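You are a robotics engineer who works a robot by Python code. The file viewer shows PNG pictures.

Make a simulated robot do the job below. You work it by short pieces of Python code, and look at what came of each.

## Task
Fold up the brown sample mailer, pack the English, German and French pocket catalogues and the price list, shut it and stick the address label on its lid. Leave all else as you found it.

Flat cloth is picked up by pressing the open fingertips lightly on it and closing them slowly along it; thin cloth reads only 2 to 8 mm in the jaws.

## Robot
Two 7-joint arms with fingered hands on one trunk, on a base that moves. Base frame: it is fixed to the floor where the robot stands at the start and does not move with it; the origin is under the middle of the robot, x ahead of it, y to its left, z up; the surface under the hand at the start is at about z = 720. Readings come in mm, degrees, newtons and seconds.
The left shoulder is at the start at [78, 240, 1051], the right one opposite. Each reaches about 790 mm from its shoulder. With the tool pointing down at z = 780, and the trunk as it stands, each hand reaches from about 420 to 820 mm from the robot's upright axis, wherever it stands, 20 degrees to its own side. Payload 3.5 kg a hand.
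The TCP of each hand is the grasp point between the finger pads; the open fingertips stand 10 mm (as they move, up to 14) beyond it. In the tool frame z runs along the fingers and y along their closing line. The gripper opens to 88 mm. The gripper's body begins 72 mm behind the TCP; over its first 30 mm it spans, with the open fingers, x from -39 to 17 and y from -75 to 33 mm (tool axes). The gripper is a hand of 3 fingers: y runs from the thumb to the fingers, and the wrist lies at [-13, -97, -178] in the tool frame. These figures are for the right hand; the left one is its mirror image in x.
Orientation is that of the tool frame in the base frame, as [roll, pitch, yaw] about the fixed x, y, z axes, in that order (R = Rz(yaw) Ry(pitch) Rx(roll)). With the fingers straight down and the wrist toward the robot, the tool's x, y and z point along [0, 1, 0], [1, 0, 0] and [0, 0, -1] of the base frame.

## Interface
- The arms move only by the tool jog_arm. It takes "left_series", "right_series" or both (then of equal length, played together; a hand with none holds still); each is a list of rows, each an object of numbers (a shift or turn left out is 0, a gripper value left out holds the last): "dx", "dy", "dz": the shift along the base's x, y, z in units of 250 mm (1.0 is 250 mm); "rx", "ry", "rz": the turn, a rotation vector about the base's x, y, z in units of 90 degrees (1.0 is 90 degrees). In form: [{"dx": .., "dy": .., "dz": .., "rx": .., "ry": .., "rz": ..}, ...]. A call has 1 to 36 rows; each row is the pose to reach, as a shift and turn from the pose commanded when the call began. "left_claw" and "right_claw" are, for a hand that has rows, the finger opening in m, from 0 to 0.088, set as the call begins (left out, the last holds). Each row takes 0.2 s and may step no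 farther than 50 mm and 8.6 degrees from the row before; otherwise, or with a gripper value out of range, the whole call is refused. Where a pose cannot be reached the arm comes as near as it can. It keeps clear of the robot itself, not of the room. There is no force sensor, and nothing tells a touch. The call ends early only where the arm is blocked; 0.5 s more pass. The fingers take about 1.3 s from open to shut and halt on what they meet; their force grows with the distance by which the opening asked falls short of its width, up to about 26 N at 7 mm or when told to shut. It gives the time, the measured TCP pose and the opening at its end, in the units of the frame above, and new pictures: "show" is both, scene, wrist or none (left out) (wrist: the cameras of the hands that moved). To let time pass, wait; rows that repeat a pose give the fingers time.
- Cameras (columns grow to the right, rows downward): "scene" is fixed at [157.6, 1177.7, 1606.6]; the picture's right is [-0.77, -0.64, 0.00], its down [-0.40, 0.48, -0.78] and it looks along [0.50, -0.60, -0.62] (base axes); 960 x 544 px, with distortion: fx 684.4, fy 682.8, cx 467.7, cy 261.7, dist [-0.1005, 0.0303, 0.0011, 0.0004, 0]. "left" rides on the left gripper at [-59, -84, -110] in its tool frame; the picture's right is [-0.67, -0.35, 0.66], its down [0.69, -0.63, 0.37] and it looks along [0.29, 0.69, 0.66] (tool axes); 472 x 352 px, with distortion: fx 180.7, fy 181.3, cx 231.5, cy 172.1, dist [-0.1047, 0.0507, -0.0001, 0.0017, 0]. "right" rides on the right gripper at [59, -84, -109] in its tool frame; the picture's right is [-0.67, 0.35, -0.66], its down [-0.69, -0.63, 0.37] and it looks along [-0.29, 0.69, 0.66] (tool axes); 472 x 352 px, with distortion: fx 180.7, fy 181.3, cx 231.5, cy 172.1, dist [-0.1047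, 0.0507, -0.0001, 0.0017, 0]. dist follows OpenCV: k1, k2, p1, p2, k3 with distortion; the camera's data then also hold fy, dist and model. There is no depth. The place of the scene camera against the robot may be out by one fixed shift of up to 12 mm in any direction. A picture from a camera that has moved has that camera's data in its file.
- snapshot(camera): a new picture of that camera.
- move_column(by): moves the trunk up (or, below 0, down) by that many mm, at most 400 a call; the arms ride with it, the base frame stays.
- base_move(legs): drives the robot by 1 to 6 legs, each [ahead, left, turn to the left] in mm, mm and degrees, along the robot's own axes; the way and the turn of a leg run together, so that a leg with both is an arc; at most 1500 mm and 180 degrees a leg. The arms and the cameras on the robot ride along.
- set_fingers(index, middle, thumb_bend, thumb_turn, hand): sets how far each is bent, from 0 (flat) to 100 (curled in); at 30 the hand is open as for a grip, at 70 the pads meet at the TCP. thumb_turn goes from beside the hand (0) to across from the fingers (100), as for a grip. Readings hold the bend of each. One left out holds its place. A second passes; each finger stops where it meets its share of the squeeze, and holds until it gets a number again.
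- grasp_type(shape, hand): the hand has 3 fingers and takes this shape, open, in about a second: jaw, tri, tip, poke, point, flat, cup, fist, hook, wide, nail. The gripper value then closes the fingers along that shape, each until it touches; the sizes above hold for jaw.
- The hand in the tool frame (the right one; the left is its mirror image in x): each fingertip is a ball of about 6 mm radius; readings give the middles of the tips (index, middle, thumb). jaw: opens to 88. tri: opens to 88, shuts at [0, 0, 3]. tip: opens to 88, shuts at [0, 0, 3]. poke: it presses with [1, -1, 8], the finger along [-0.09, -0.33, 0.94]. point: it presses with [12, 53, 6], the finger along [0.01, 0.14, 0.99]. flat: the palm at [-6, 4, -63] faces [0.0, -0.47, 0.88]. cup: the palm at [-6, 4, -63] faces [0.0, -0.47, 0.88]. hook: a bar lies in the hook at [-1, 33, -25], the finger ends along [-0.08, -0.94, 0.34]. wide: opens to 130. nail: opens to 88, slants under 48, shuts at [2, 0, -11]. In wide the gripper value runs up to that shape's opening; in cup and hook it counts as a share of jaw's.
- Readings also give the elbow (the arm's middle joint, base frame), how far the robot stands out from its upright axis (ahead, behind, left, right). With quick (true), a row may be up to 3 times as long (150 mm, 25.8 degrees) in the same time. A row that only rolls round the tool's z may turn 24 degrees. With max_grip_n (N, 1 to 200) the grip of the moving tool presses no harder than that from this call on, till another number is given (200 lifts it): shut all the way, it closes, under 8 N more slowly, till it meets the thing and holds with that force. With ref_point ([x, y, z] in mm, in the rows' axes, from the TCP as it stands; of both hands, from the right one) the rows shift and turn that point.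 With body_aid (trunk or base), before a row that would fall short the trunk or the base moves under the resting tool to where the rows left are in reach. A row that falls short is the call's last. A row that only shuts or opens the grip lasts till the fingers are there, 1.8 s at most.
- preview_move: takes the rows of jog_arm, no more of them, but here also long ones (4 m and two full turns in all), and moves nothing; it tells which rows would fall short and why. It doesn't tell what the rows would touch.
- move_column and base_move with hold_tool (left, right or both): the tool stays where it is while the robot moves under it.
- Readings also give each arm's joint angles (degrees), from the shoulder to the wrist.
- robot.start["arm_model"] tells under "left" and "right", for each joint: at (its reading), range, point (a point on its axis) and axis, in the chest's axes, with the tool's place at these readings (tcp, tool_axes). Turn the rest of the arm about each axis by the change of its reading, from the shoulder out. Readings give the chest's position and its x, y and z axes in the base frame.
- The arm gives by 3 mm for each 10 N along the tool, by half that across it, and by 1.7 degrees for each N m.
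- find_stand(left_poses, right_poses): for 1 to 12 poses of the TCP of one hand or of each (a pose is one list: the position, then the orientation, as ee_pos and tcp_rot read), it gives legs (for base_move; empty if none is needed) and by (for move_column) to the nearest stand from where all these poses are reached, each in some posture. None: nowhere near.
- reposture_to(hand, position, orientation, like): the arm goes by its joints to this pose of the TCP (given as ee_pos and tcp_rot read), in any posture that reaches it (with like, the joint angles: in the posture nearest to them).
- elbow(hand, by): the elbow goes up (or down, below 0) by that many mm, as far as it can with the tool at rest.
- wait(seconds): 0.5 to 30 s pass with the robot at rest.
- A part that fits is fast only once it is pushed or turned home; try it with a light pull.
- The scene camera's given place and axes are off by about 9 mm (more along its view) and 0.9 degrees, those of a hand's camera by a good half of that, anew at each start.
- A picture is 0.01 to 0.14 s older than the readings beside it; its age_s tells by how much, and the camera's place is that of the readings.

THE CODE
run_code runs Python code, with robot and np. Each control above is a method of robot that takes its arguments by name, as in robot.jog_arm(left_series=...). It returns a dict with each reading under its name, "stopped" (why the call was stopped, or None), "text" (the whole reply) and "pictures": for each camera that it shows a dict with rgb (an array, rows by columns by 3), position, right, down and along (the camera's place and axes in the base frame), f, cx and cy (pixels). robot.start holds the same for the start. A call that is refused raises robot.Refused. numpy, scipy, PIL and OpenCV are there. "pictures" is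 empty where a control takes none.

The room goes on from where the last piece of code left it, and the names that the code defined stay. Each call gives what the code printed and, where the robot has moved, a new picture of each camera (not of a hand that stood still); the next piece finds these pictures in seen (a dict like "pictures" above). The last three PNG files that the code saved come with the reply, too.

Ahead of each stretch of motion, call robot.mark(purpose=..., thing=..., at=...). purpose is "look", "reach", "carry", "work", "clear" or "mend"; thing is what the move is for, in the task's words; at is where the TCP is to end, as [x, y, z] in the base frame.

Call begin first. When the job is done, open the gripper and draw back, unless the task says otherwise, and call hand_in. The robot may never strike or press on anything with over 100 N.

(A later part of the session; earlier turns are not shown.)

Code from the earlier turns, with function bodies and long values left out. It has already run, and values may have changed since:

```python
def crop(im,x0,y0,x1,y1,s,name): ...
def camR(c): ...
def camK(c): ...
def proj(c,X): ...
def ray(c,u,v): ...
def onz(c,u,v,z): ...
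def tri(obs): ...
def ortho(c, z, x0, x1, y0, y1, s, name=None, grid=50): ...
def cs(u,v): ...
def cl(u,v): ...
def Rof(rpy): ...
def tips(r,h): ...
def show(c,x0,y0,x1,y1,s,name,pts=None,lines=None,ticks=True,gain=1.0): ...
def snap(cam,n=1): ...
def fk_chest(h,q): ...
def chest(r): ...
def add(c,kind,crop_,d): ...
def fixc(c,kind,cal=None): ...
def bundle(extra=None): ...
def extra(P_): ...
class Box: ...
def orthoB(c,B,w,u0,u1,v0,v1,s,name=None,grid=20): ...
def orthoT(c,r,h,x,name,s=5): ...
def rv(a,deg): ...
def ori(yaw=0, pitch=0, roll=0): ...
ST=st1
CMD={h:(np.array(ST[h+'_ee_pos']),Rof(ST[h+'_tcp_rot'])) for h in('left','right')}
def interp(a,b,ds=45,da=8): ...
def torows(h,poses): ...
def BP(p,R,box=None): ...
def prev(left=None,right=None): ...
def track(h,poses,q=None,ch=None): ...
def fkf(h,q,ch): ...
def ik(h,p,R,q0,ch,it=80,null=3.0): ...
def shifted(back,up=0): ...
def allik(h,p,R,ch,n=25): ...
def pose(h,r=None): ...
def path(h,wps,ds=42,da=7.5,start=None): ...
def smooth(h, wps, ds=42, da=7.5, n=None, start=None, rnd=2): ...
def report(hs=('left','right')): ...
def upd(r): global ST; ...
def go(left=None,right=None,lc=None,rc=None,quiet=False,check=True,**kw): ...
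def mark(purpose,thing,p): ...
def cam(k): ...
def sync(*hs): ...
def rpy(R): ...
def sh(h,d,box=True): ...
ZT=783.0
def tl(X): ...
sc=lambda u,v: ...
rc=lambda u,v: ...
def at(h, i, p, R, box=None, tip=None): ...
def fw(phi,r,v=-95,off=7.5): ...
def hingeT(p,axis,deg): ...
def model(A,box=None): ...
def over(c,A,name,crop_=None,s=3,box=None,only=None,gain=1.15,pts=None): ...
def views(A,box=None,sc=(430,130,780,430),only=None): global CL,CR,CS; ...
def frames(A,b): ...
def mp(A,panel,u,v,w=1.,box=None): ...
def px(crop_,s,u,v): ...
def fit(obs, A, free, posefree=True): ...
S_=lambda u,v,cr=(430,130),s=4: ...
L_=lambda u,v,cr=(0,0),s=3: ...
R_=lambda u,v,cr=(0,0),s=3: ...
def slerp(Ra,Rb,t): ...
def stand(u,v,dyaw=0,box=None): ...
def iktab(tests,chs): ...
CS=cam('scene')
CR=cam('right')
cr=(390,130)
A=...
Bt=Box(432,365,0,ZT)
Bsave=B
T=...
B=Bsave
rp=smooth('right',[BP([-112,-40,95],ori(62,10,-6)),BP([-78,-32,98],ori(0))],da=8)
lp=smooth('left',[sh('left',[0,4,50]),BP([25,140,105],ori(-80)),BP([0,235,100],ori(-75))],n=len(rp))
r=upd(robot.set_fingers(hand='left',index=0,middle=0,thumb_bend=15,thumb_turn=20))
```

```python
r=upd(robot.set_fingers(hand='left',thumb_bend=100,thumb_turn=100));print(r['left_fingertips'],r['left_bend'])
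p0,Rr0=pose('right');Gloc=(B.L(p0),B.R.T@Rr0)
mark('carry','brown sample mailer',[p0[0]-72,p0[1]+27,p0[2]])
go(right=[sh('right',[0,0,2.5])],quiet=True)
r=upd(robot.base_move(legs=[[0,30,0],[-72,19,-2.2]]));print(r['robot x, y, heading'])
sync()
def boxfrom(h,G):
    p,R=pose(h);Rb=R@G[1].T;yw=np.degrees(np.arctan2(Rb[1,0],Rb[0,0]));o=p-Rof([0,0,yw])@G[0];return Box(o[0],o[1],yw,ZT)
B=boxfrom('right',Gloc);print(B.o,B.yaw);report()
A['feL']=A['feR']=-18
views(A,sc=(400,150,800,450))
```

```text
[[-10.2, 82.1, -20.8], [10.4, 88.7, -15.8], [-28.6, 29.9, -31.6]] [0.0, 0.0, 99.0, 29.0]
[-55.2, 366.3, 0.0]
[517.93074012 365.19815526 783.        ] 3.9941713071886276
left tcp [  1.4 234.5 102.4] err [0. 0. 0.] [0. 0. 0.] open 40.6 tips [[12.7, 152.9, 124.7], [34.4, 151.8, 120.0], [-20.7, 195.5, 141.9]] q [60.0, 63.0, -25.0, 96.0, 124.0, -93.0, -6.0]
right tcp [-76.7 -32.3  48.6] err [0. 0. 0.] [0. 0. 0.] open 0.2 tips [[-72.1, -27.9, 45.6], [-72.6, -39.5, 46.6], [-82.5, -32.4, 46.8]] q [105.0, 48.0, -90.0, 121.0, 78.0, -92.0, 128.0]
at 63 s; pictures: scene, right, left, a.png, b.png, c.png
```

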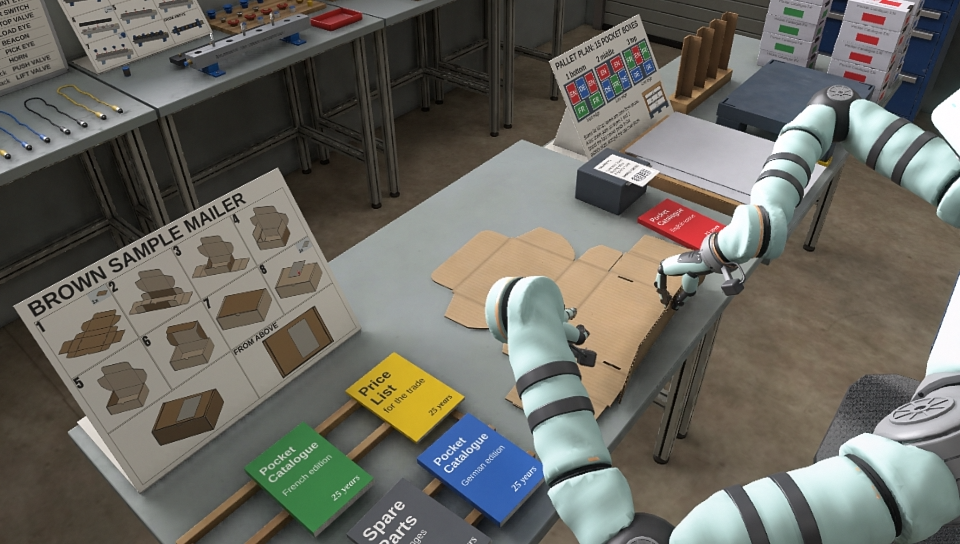

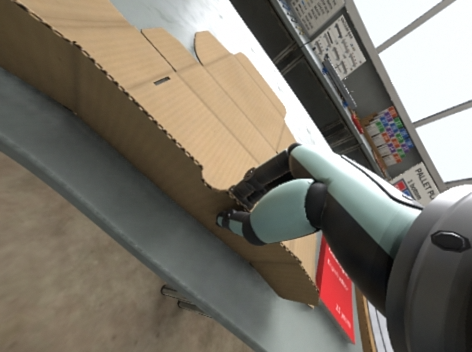

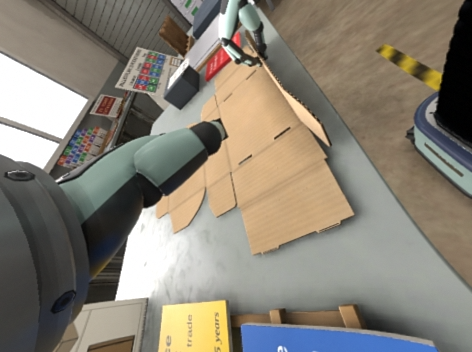

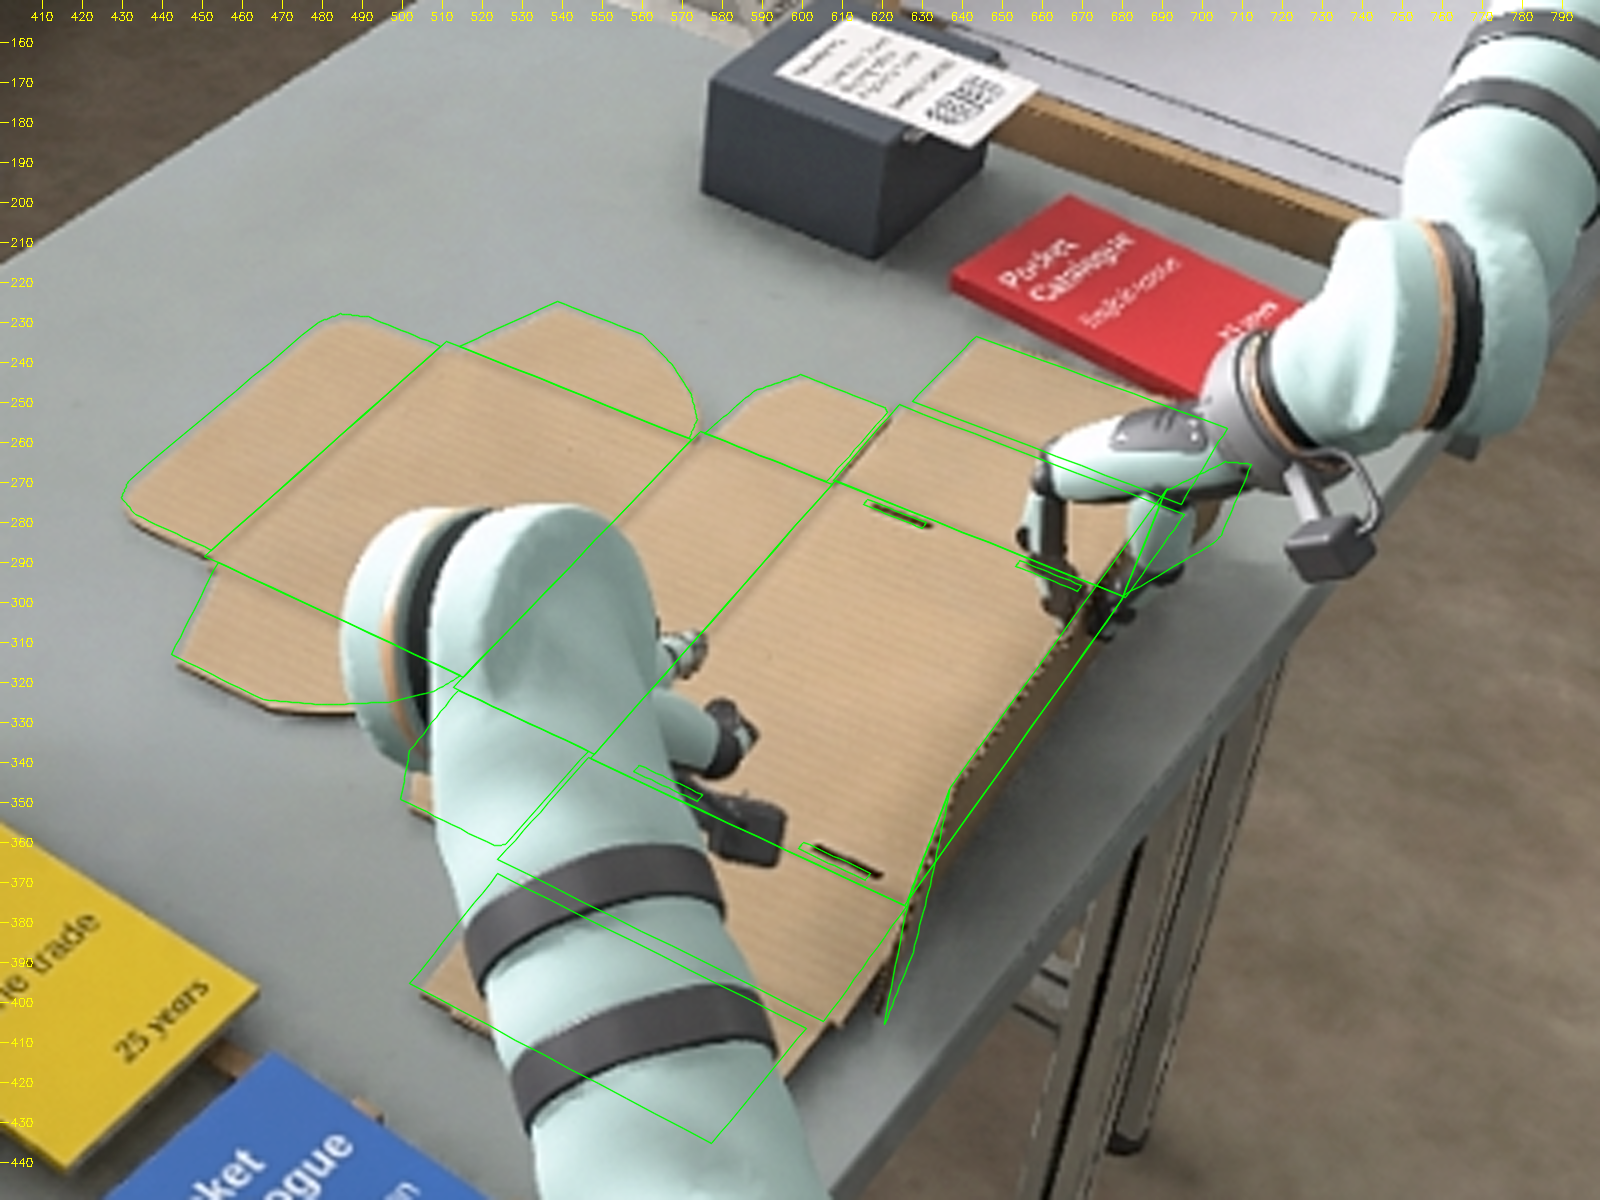

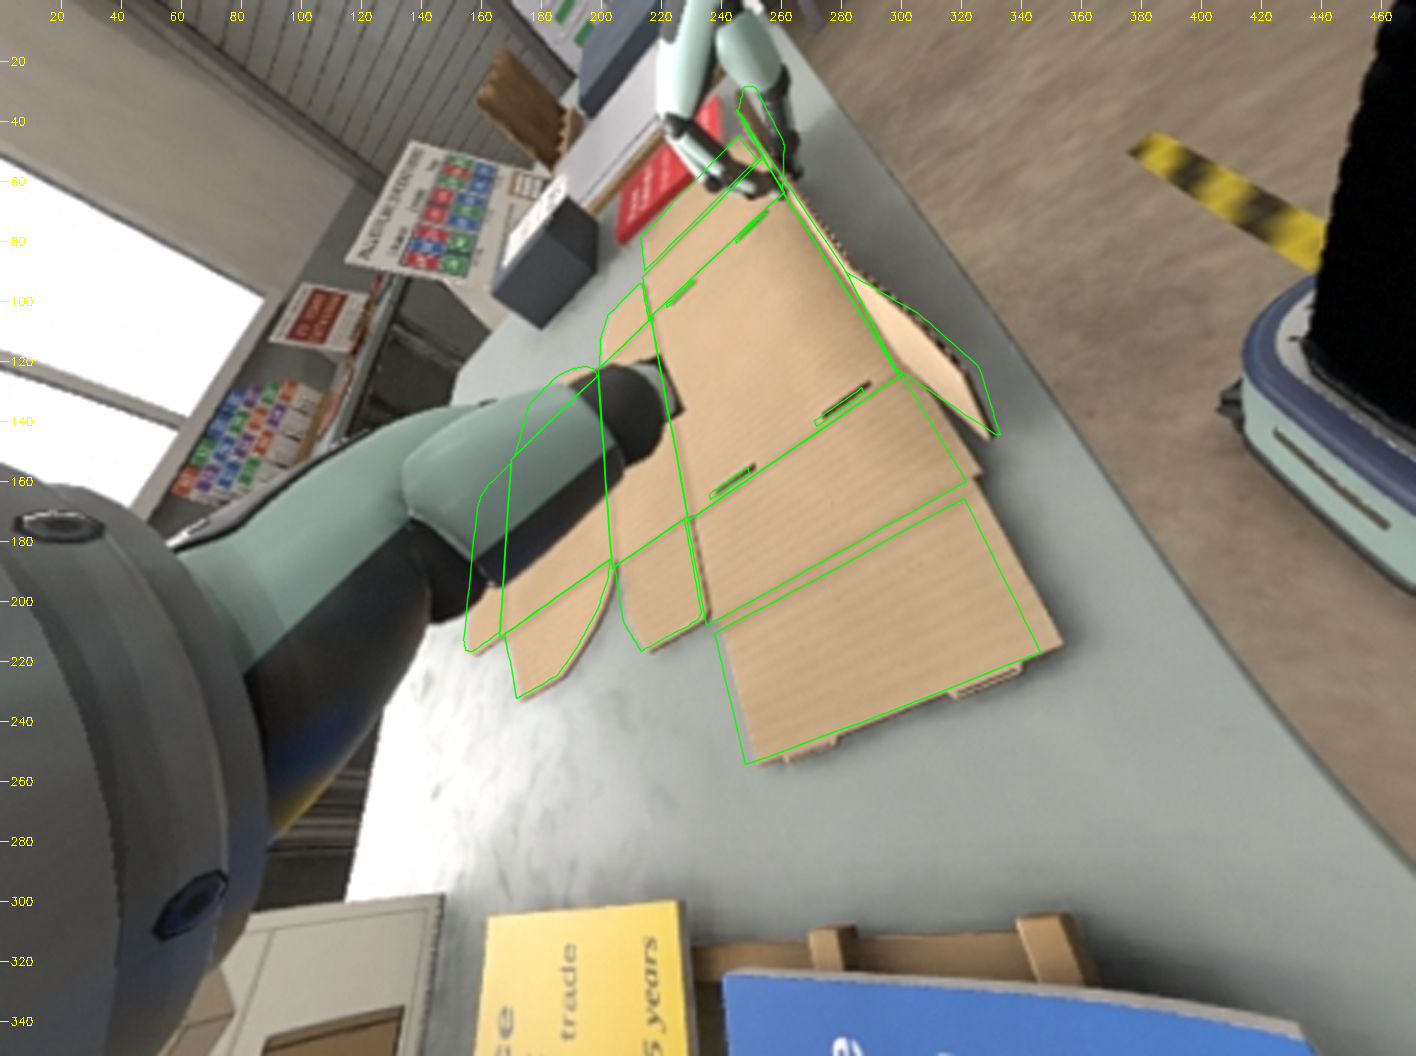

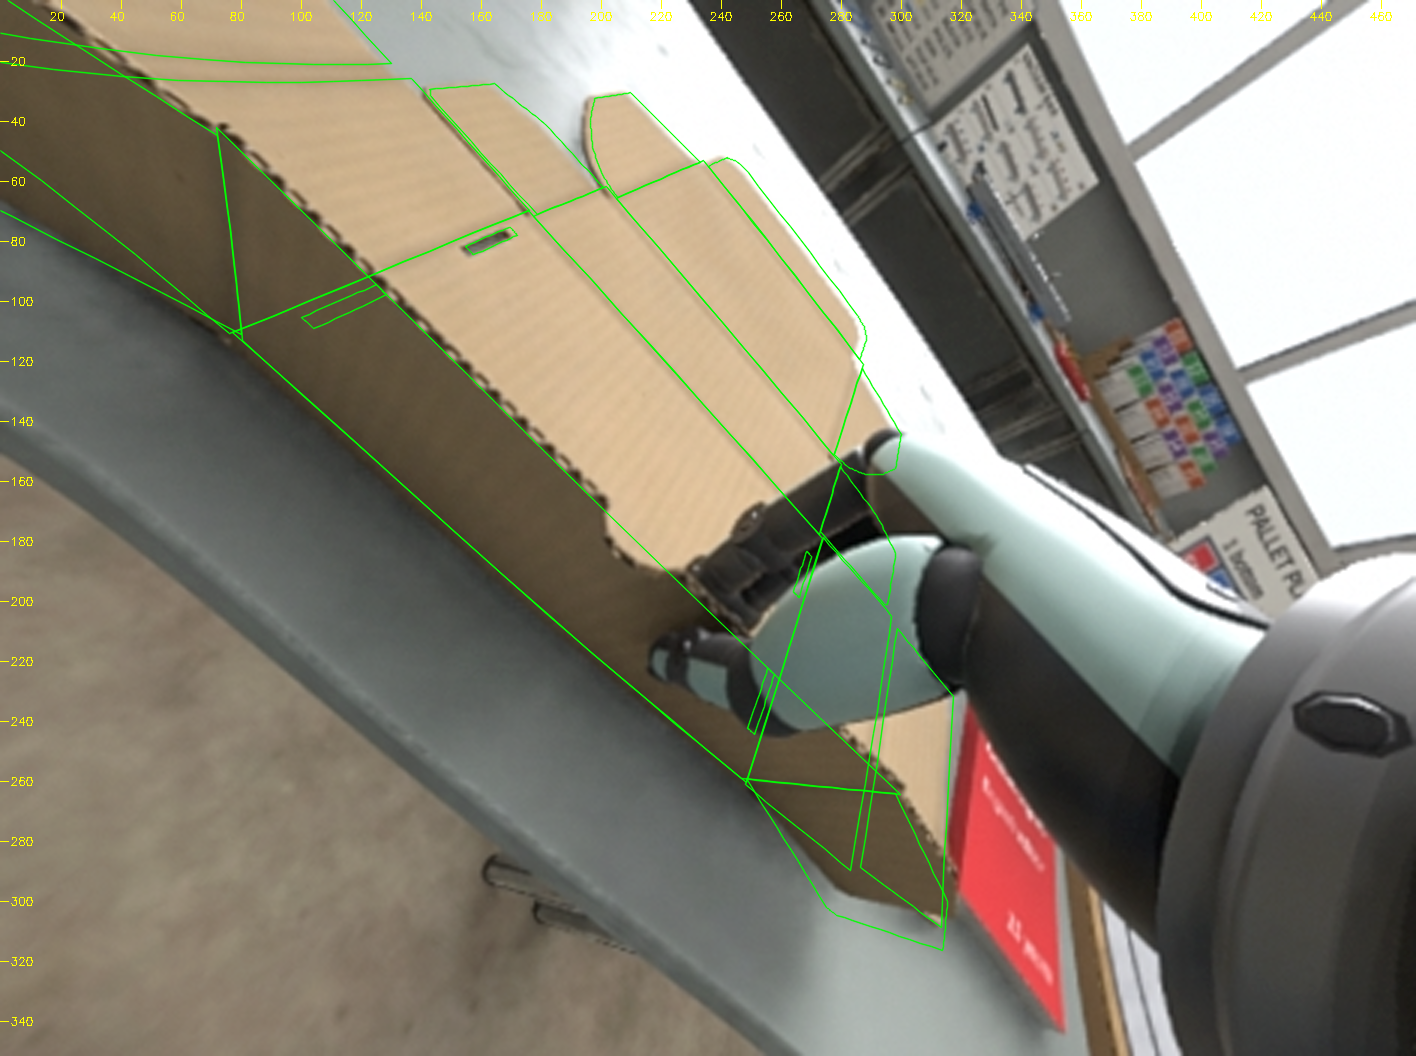

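```python
cr=(400,150)
A,B=fit([(*S_(178,662,cr),'base',(251,159)),(*S_(421,993,cr),'base',(65,252.5)),(*S_(902,514,cr),'base',(37.7,-104.2)),(*S_(847,861,cr),'base',(-37.7,104.2)),(*S_(838,1024,cr),'base',(-72,179.5)),
 (*L_(849,400),'base',(-37.7,104.2)),(*L_(737,480),'base',(37.7,104.2)),(*L_(1064,644),'base',(-65,252.5)),(*L_(757,767),'base',(65,252.5)),(*R_(487,243),'base',(37.7,104.2)),(*R_(222,126),'f',(-139.5,107))],A,['f','tilt'])
p0,Rr0=pose('right');Gloc=(B.L(p0)-[0,0,2],B.R.T@Rr0);print(Gloc[0])
mark('reach','lid of the brown sample mailer',Box(432,366,0,ZT).W([165,200,0]))
r=upd(robot.set_fingers(hand='left',thumb_bend=55,thumb_turn=100));print(r['left_fingertips'],r['left_bend'])
r=upd(robot.set_fingers(hand='left',thumb_bend=100));print(r['left_fingertips'],r['left_bend'])
CL=cam('left');CR=cam('right');CS=cam('scene')
show(CL,100,80,330,280,5,'a.png',pts=tips(ST,'left'),gain=1.3);
```

```text
shift [-4.5  0.1  0.5] pose [513.4 365.3 783. ] 4.5 {'f': np.float64(87.8), 'tilt': np.float64(0.2)} res [0.3 0.7 1.1 1.6 0.9 1.3 1.2 1.4 1.9 1.6 0.3]
[-72.44254023 -32.17807674  46.6       ]
[[-10.2, 82.1, -20.8], [10.4, 88.7, -15.8], [-62.7, -18.9, -20.7]] [0.0, 0.0, 56.0, 35.0]
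[[-10.2, 82.1, -20.8], [10.4, 88.7, -15.8], [-26.5, 31.8, -32.7]] [0.0, 0.0, 98.0, 28.0]
at 66 s; pictures: scene, a.png
```

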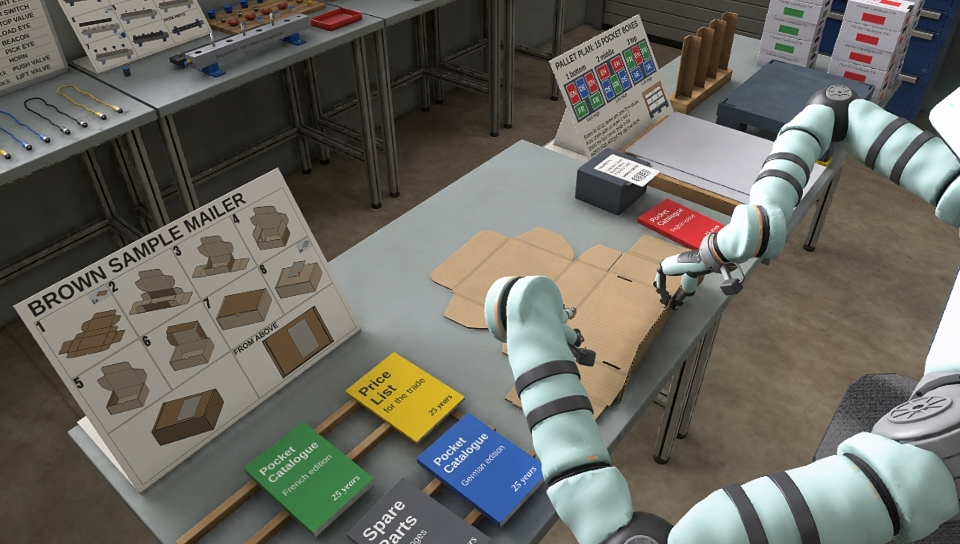

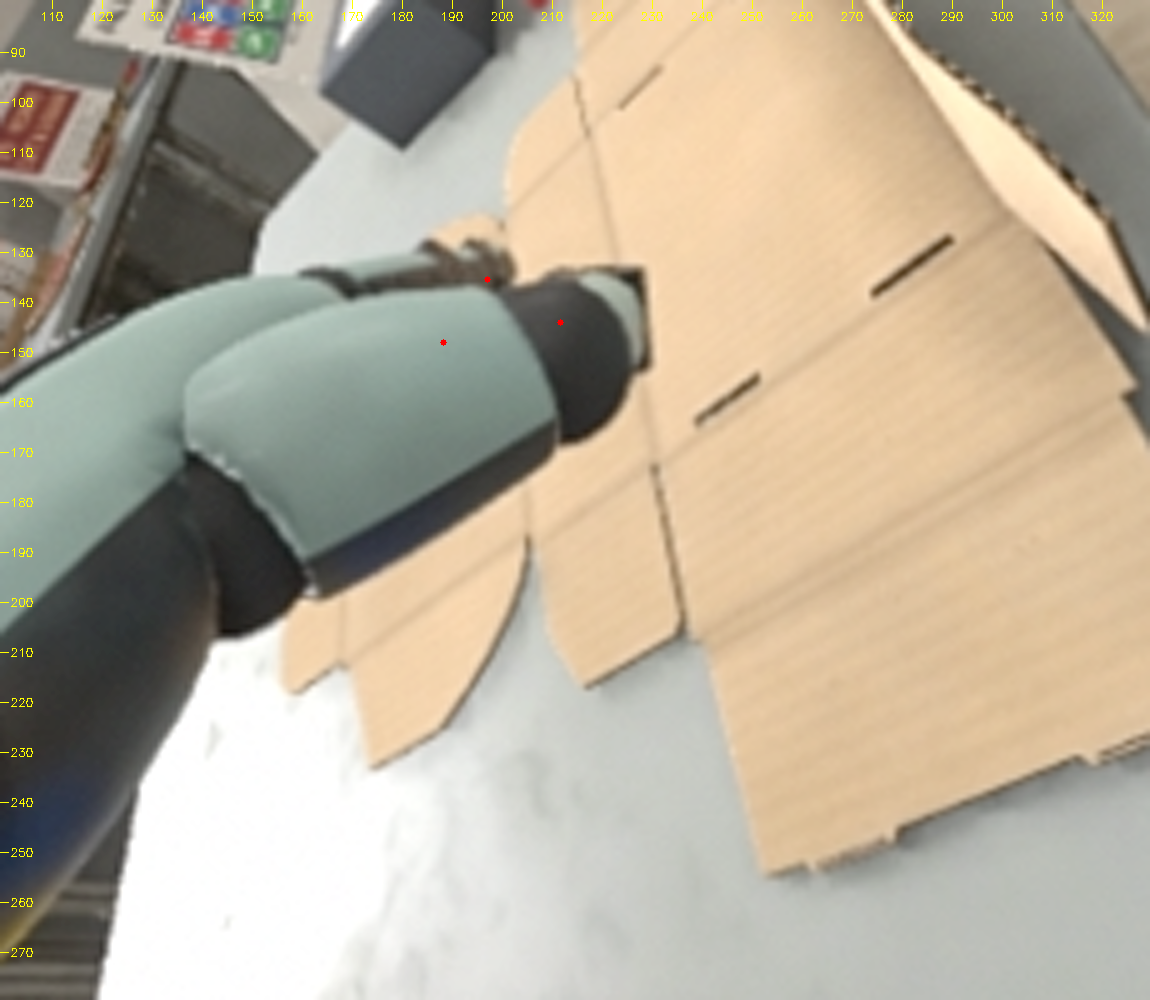

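```python
r=upd(robot.grasp_type(shape='wide',hand='left'));print(r['left_fingertips'],r['left_bend'],r['left_gripper_width'])
sync('left')
Bt=Box(433,367,0,ZT)
h_=100
pr=(Bt.W(Gloc[0]+[17,0,h_-2]),Bt.R@rv([0,1,0],6)@Gloc[1])
rp=smooth('right',[(Box(470,368,1.5,ZT).W(Gloc[0]+[3,0,15]),Box(470,368,1.5,ZT).R@Gloc[1]),pr],ds=22)
print(len(rp),prev(right=rp))
Bs=B;B=Bt
FT=np.array(r['left_fingertips'])
for yw in(-90,-80):
    t=at('left',0,[153,150,10],ori(yw,0));print(yw,prev(left=[t]))
    t=at('left',0,[153,95,30],ori(yw,8));print(yw,prev(left=[t]))
B=Bs
```

```text
[[-5.3, 70.4, -13.5], [8.5, 73.3, -10.9], [-4.2, -66.1, -7.7]] [13.0, 14.0, 0.0, 87.0] 108.4
7 every row is in reach
right fingertips at the last pose, as now bent (base frame): [[381.0, 340.0, 925.0], [382.0, 325.0, 925.0], [372.0, 335.0, 927.0]]
-90 every row is in reach
left fingertips at the last pose, as now bent (base frame): [[585.0, 517.0, 792.0], [599.0, 515.0, 790.0], [588.0, 656.0, 789.0]]
-90 every row is in reach
left fingertips at the last pose, as now bent (base frame): [[585.0, 462.0, 812.0], [599.0, 459.0, 810.0], [588.0, 599.0, 790.0]]
-80 every row is in reach
left fingertips at the last pose, as now bent (base frame): [[585.0, 517.0, 792.0], [599.0, 517.0, 790.0], [564.0, 654.0, 789.0]]
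-80 every row is in reach
left fingertips at the last pose, as now bent (base frame): [[585.0, 462.0, 812.0], [599.0, 462.0, 810.0], [564.0, 597.0, 790.0]]
at 67 s; pictures: scene, left
```

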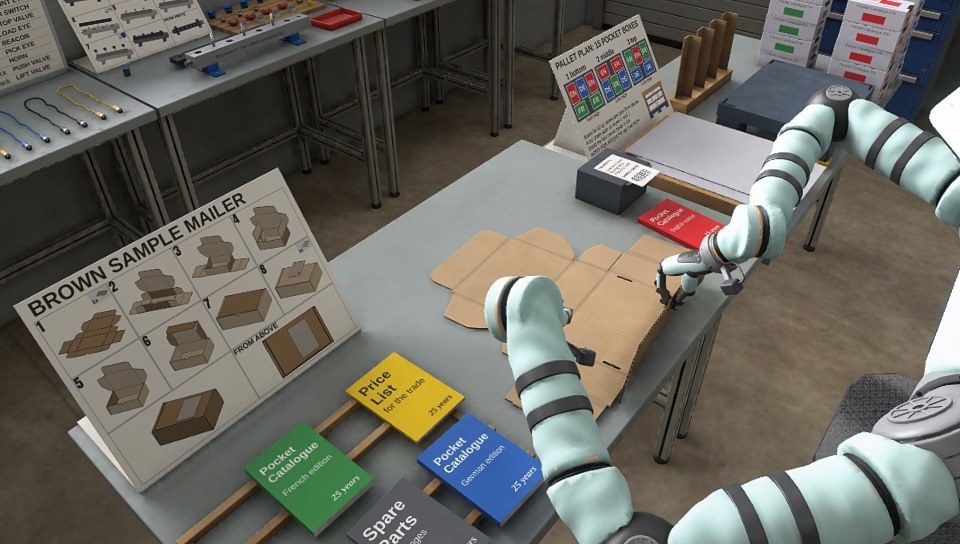

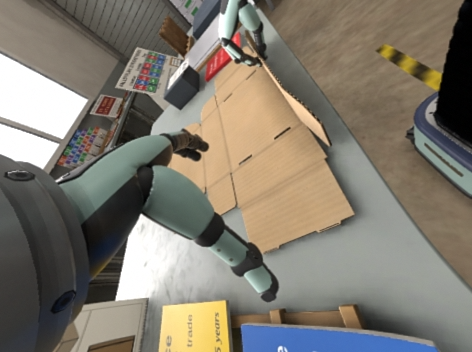

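```python
B=Bt
lt=at('left',0,[160,166,75],ori(-88,0))
lp=smooth('left',[at('left',0,[140,168,118],ori(-85,0)),lt],n=9)
rp=smooth('right',[(Box(470,368,1.5,ZT).W(Gloc[0]+[3,0,12]),Box(470,368,1.5,ZT).R@Gloc[1]),pr],n=9)
mark('carry','brown sample mailer',pr)
go(left=lp,right=rp);print(ST['left_elbow'],ST['left_fingertips'])
A2=dict(A,tilt=14,dz=65,f=80)
views(A2,sc=(450,180,850,480))
```

```text
left tcp [163.  235.1  59.5] err [ 0.2 -1.4 -2. ] [0.2 0.  0.3] open 129.8 tips [[160.5, 164.5, 72.8], [175.2, 163.9, 70.0], [160.4, 306.7, 72.9]] q [77.0, 45.0, -31.0, 52.0, 129.0, -110.0, -36.0]
right tcp [-57.  -31.2 146. ] err [-1.6  1.   1.4] [ 0.  -0.3  0.1] open 0.1 tips [[-52.7, -26.8, 142.5], [-52.8, -42.3, 142.4], [-63.0, -31.8, 144.6]] q [122.0, 51.0, -86.0, 129.0, 107.0, -100.0, 138.0]
[319.6, 740.5, 983.7] [[-5.3, 70.4, -13.5], [9.3, 71.6, -10.7], [0.3, -71.7, -13.1]]
at 69 s; pictures: scene, right, left, a.png, b.png, c.png
```

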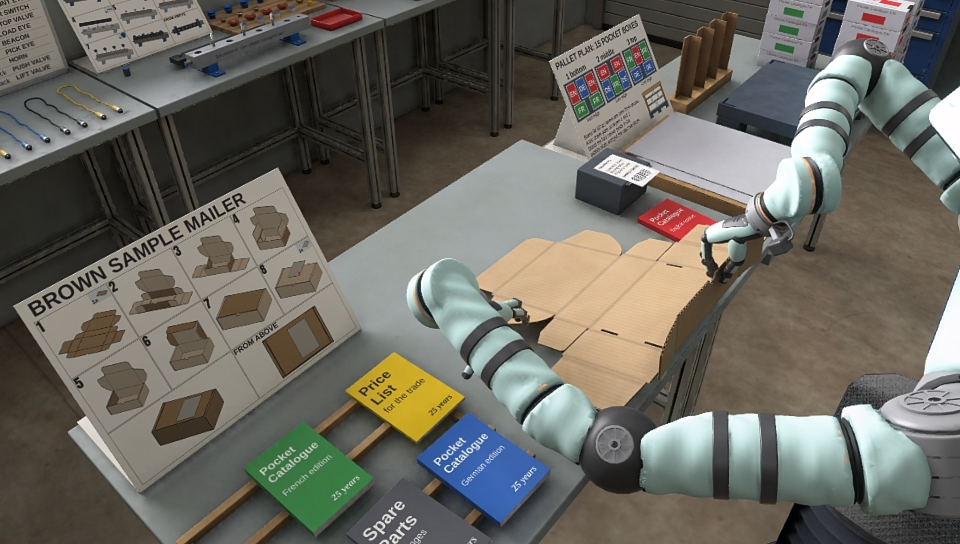

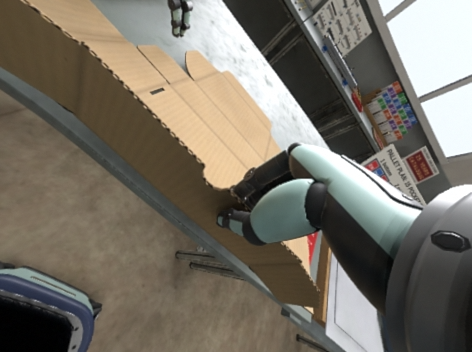

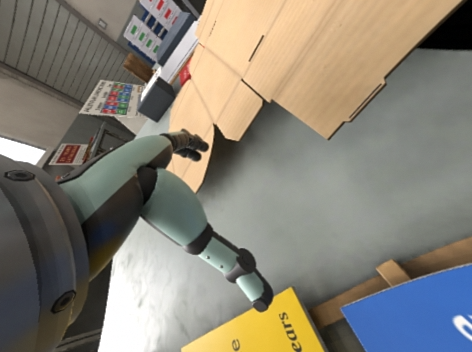

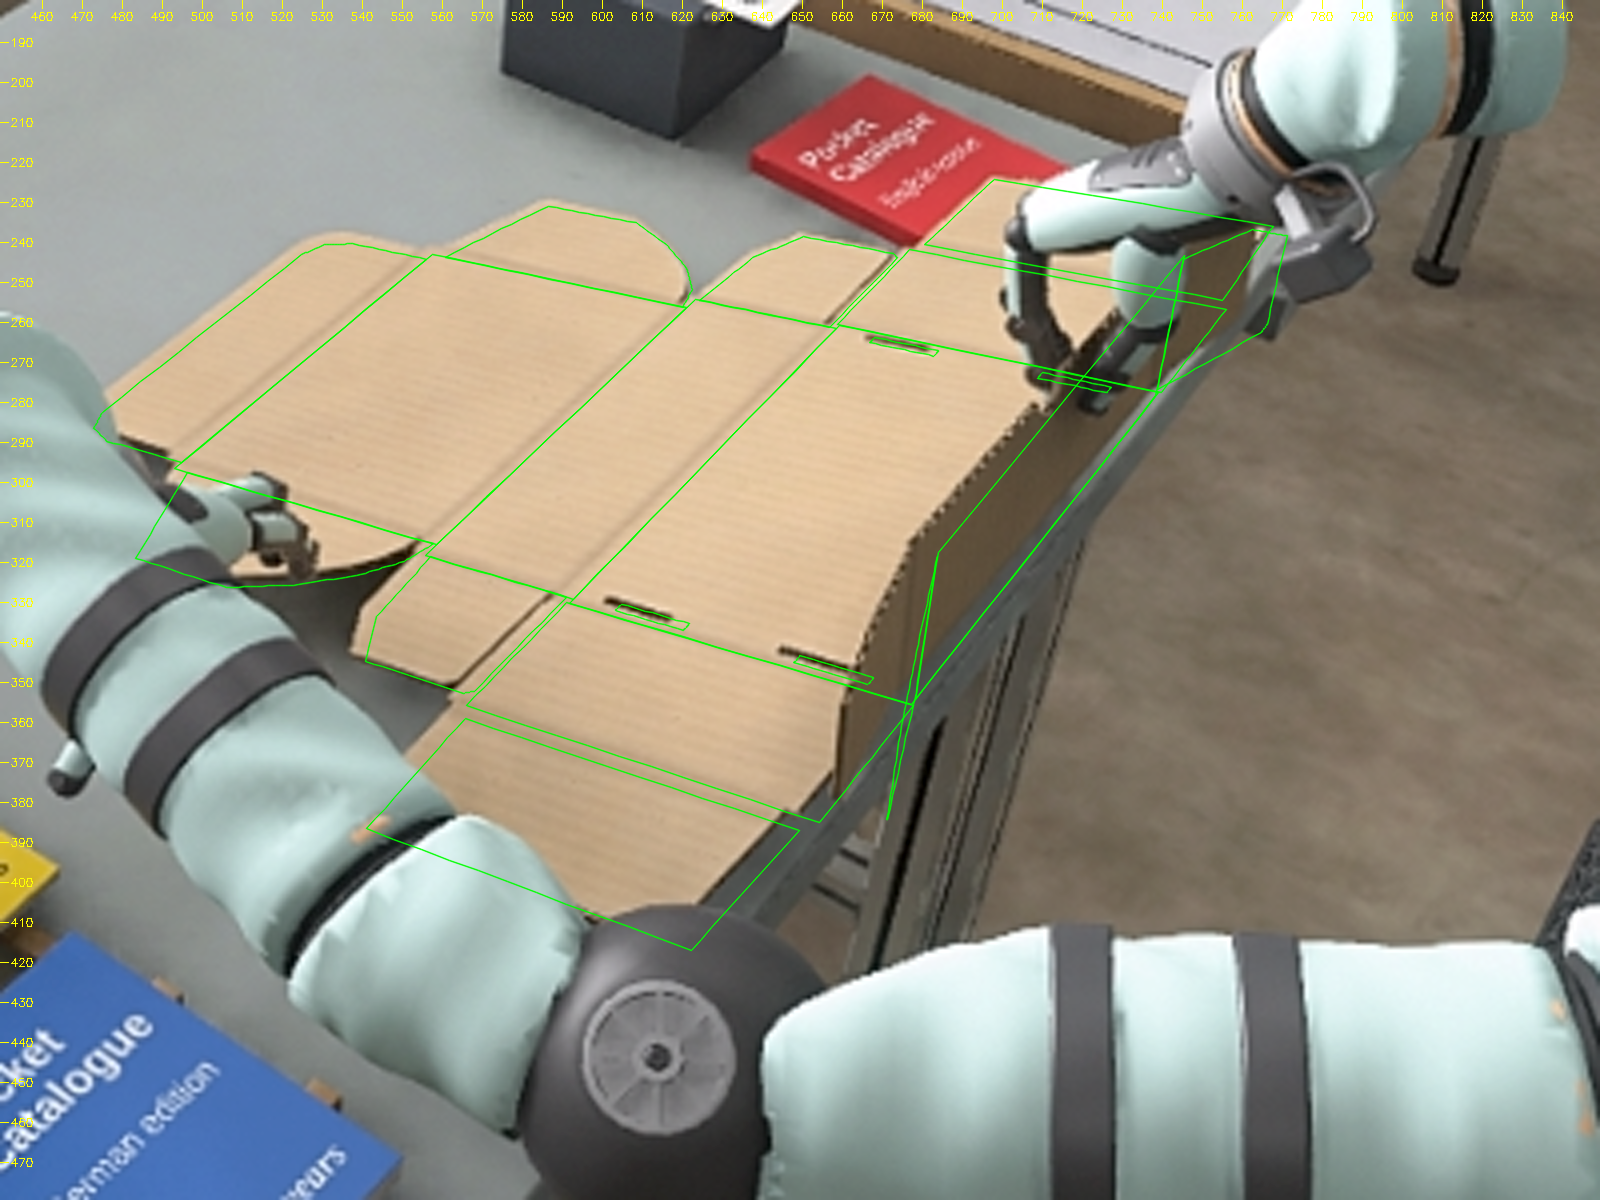

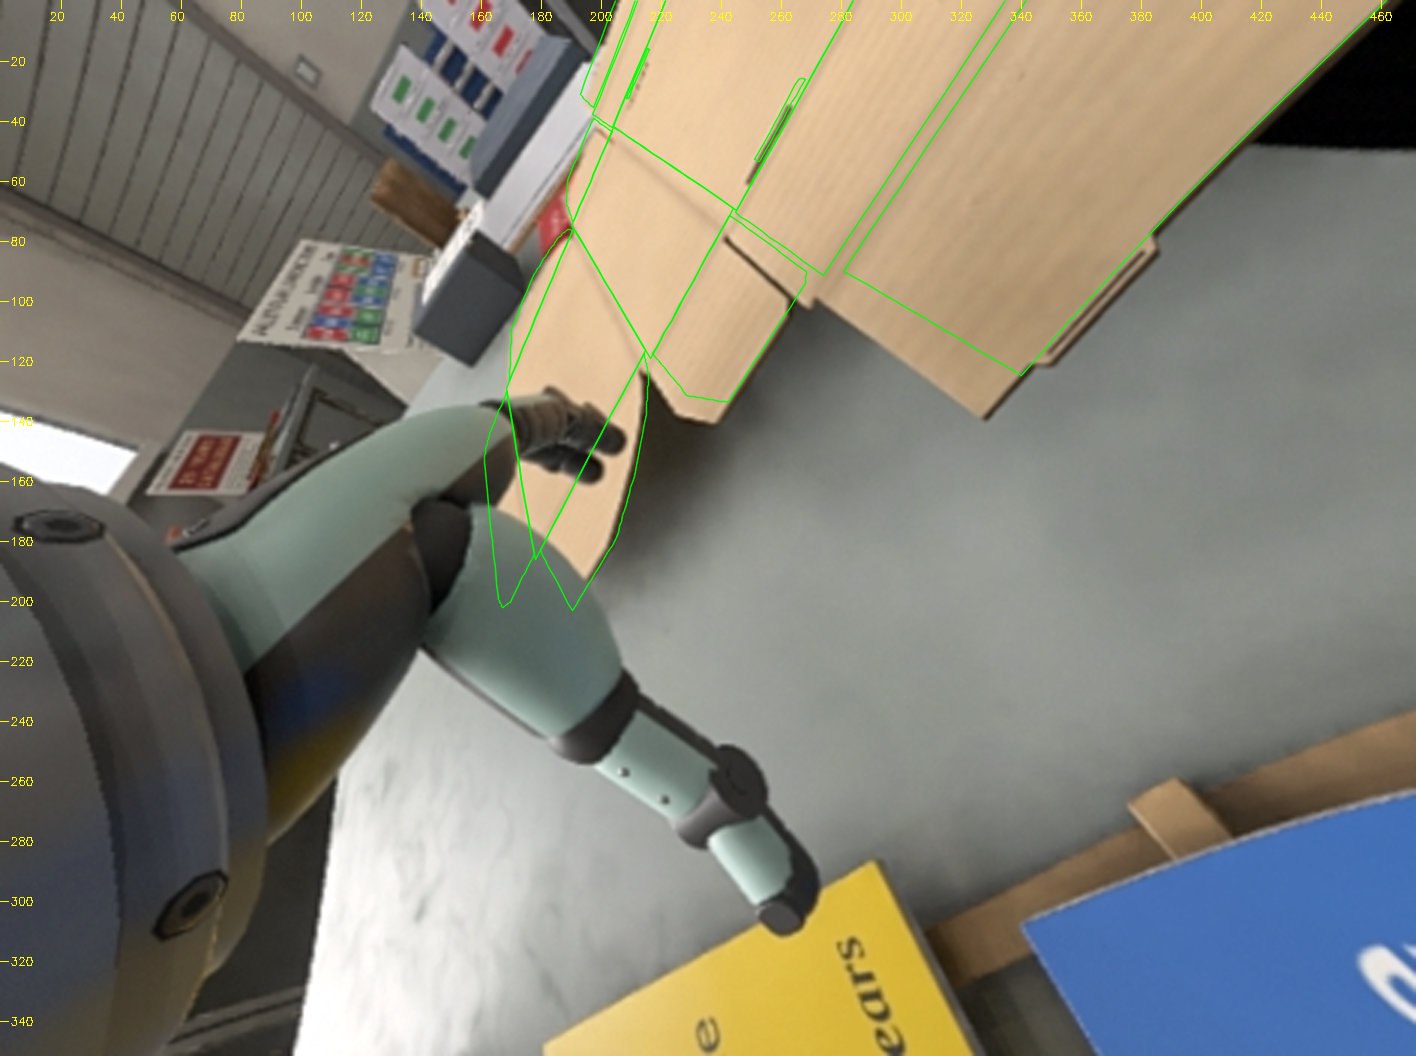

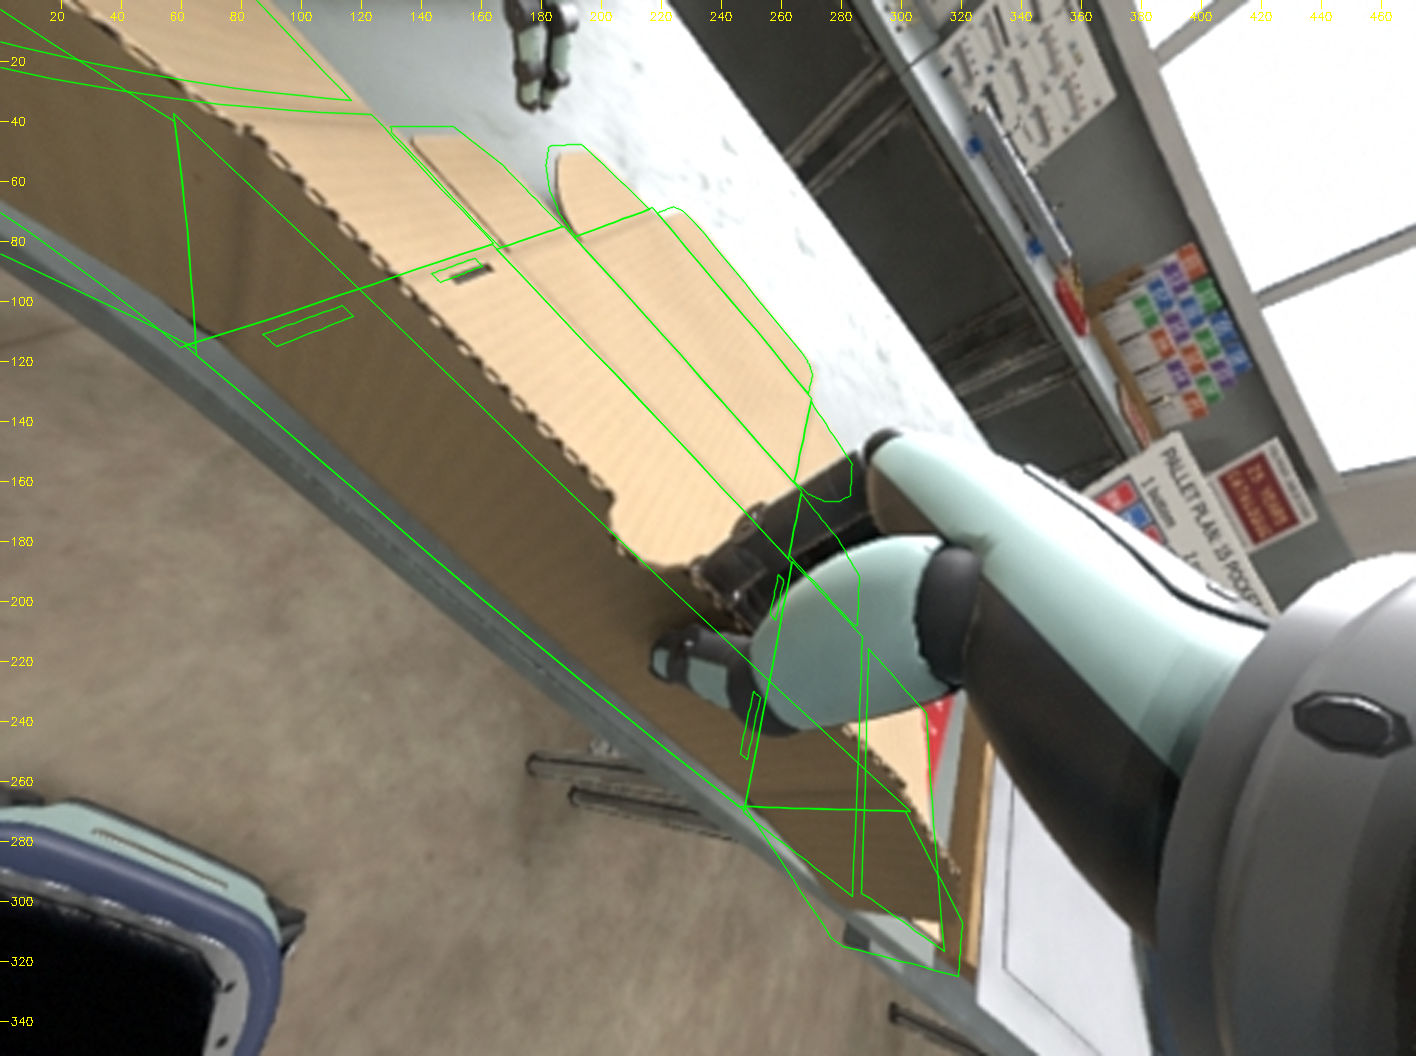

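```python
cr=(450,180)
A2,Bl=fit([(*S_(350,651,cr),'b',(122,174)),(*S_(553,594,cr),'base',(74,107)),(*S_(420,543,cr),'b',(142,99)),(*S_(897,342,cr),'base',(37.7,-104.2)),(*S_(638,609,cr),'base',(37.7,104.2)),(*S_(826,323,cr),'base',(74,-107)),(*S_(548,199,cr),'lid',(251,-159)),(*S_(168,455,cr),'lid',(278.5,94)),
 (*L_(985,418),'base',(65,252.5)),(*L_(719,424),'b',(122,174)),(*L_(642,373),'b',(142,99)),(*L_(725,238),'base',(74,107)),(*L_(770,145),'base',(37.7,104.2)),(*R_(472,274),'base',(37.7,104.2)),(*R_(247,127),'f',(-139.5,107)),(*R_(606,490),'f',(-139.5,11))],A2,['f','tilt','dz','roll','b','lid'])
for k,u,v in(('b',122,174),('b',134.5,149),('b',138,107),('lid',146,114),('lid',158,130),('lid',178,146),('lid',202,159),('tuck',340,0),('base',-71,0),('base',-71,107),('base',-71,-107)): print(k,u,v,B.L(mp(A2,k,u,v,0,Bl)).round(1))
```

```text
shift [ 5.5 -0.8 -1.1] pose [438.5 366.2 783. ] -1.1 {'f': np.float64(83.6), 'tilt': np.float64(13.9), 'dz': np.float64(59.9), 'roll': np.float64(0.8), 'b': np.float64(-1.2), 'lid': np.float64(2.0)} res [2.7 0.7 1.  1.  2.3 1.6 0.2 3.6 0.5 0.3 2.5 1.7 0.7 1.2 0.3 0.9]
b 122 174 [128.8 170.8  45.7]
b 134.5 149 [140.5 145.6  42.8]
b 138 107 [143.2 103.5  42.5]
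lid 146 114 [151.1 110.4  40.5]
lid 158 130 [163.  126.2  37.5]
lid 178 146 [182.8 141.8  32.8]
lid 202 159 [206.4 154.3  27.2]
tuck 340 0 [338.2  -7.2  -1.9]
base -71 0 [-61.    0.5  95.4]
base -71 107 [-59.3 107.5  93.9]
base -71 -107 [ -62.7 -106.5   96.9]
at 69 s; pictures: none, as the robot has not moved
```

```python
r=upd(robot.set_fingers(hand='left',index=0,middle=0));print(r['left_fingertips'],r['left_bend'])
sync('left');Rl=ori(-85,-1.5)
lp=smooth('left',[at('left',1,p,Rl) for p in([179,150,36],[179,134,17],[179,117,8.5])],ds=14)
mark('reach','lid of the brown sample mailer',lp[-1])
go(left=lp)
views(A2,box=Bl,sc=(450,180,850,480))
```

```text
[[-9.9, 79.8, -20.8], [9.4, 83.0, -11.0], [0.3, -71.7, -13.1]] [1.0, 6.0, 0.0, 100.0]
left tcp [161.8 199.4   1.6] err [-0.6  0.3  1.9] [-0.2 -0.1  0.2] open 136.7 tips [[159.2, 118.6, 20.6], [179.5, 112.9, 12.5], [155.6, 270.5, 16.3]] q [72.0, 40.0, -32.0, 54.0, 119.0, -100.0, -37.0]
at 72 s; pictures: scene, left, a.png, b.png, c.png
```

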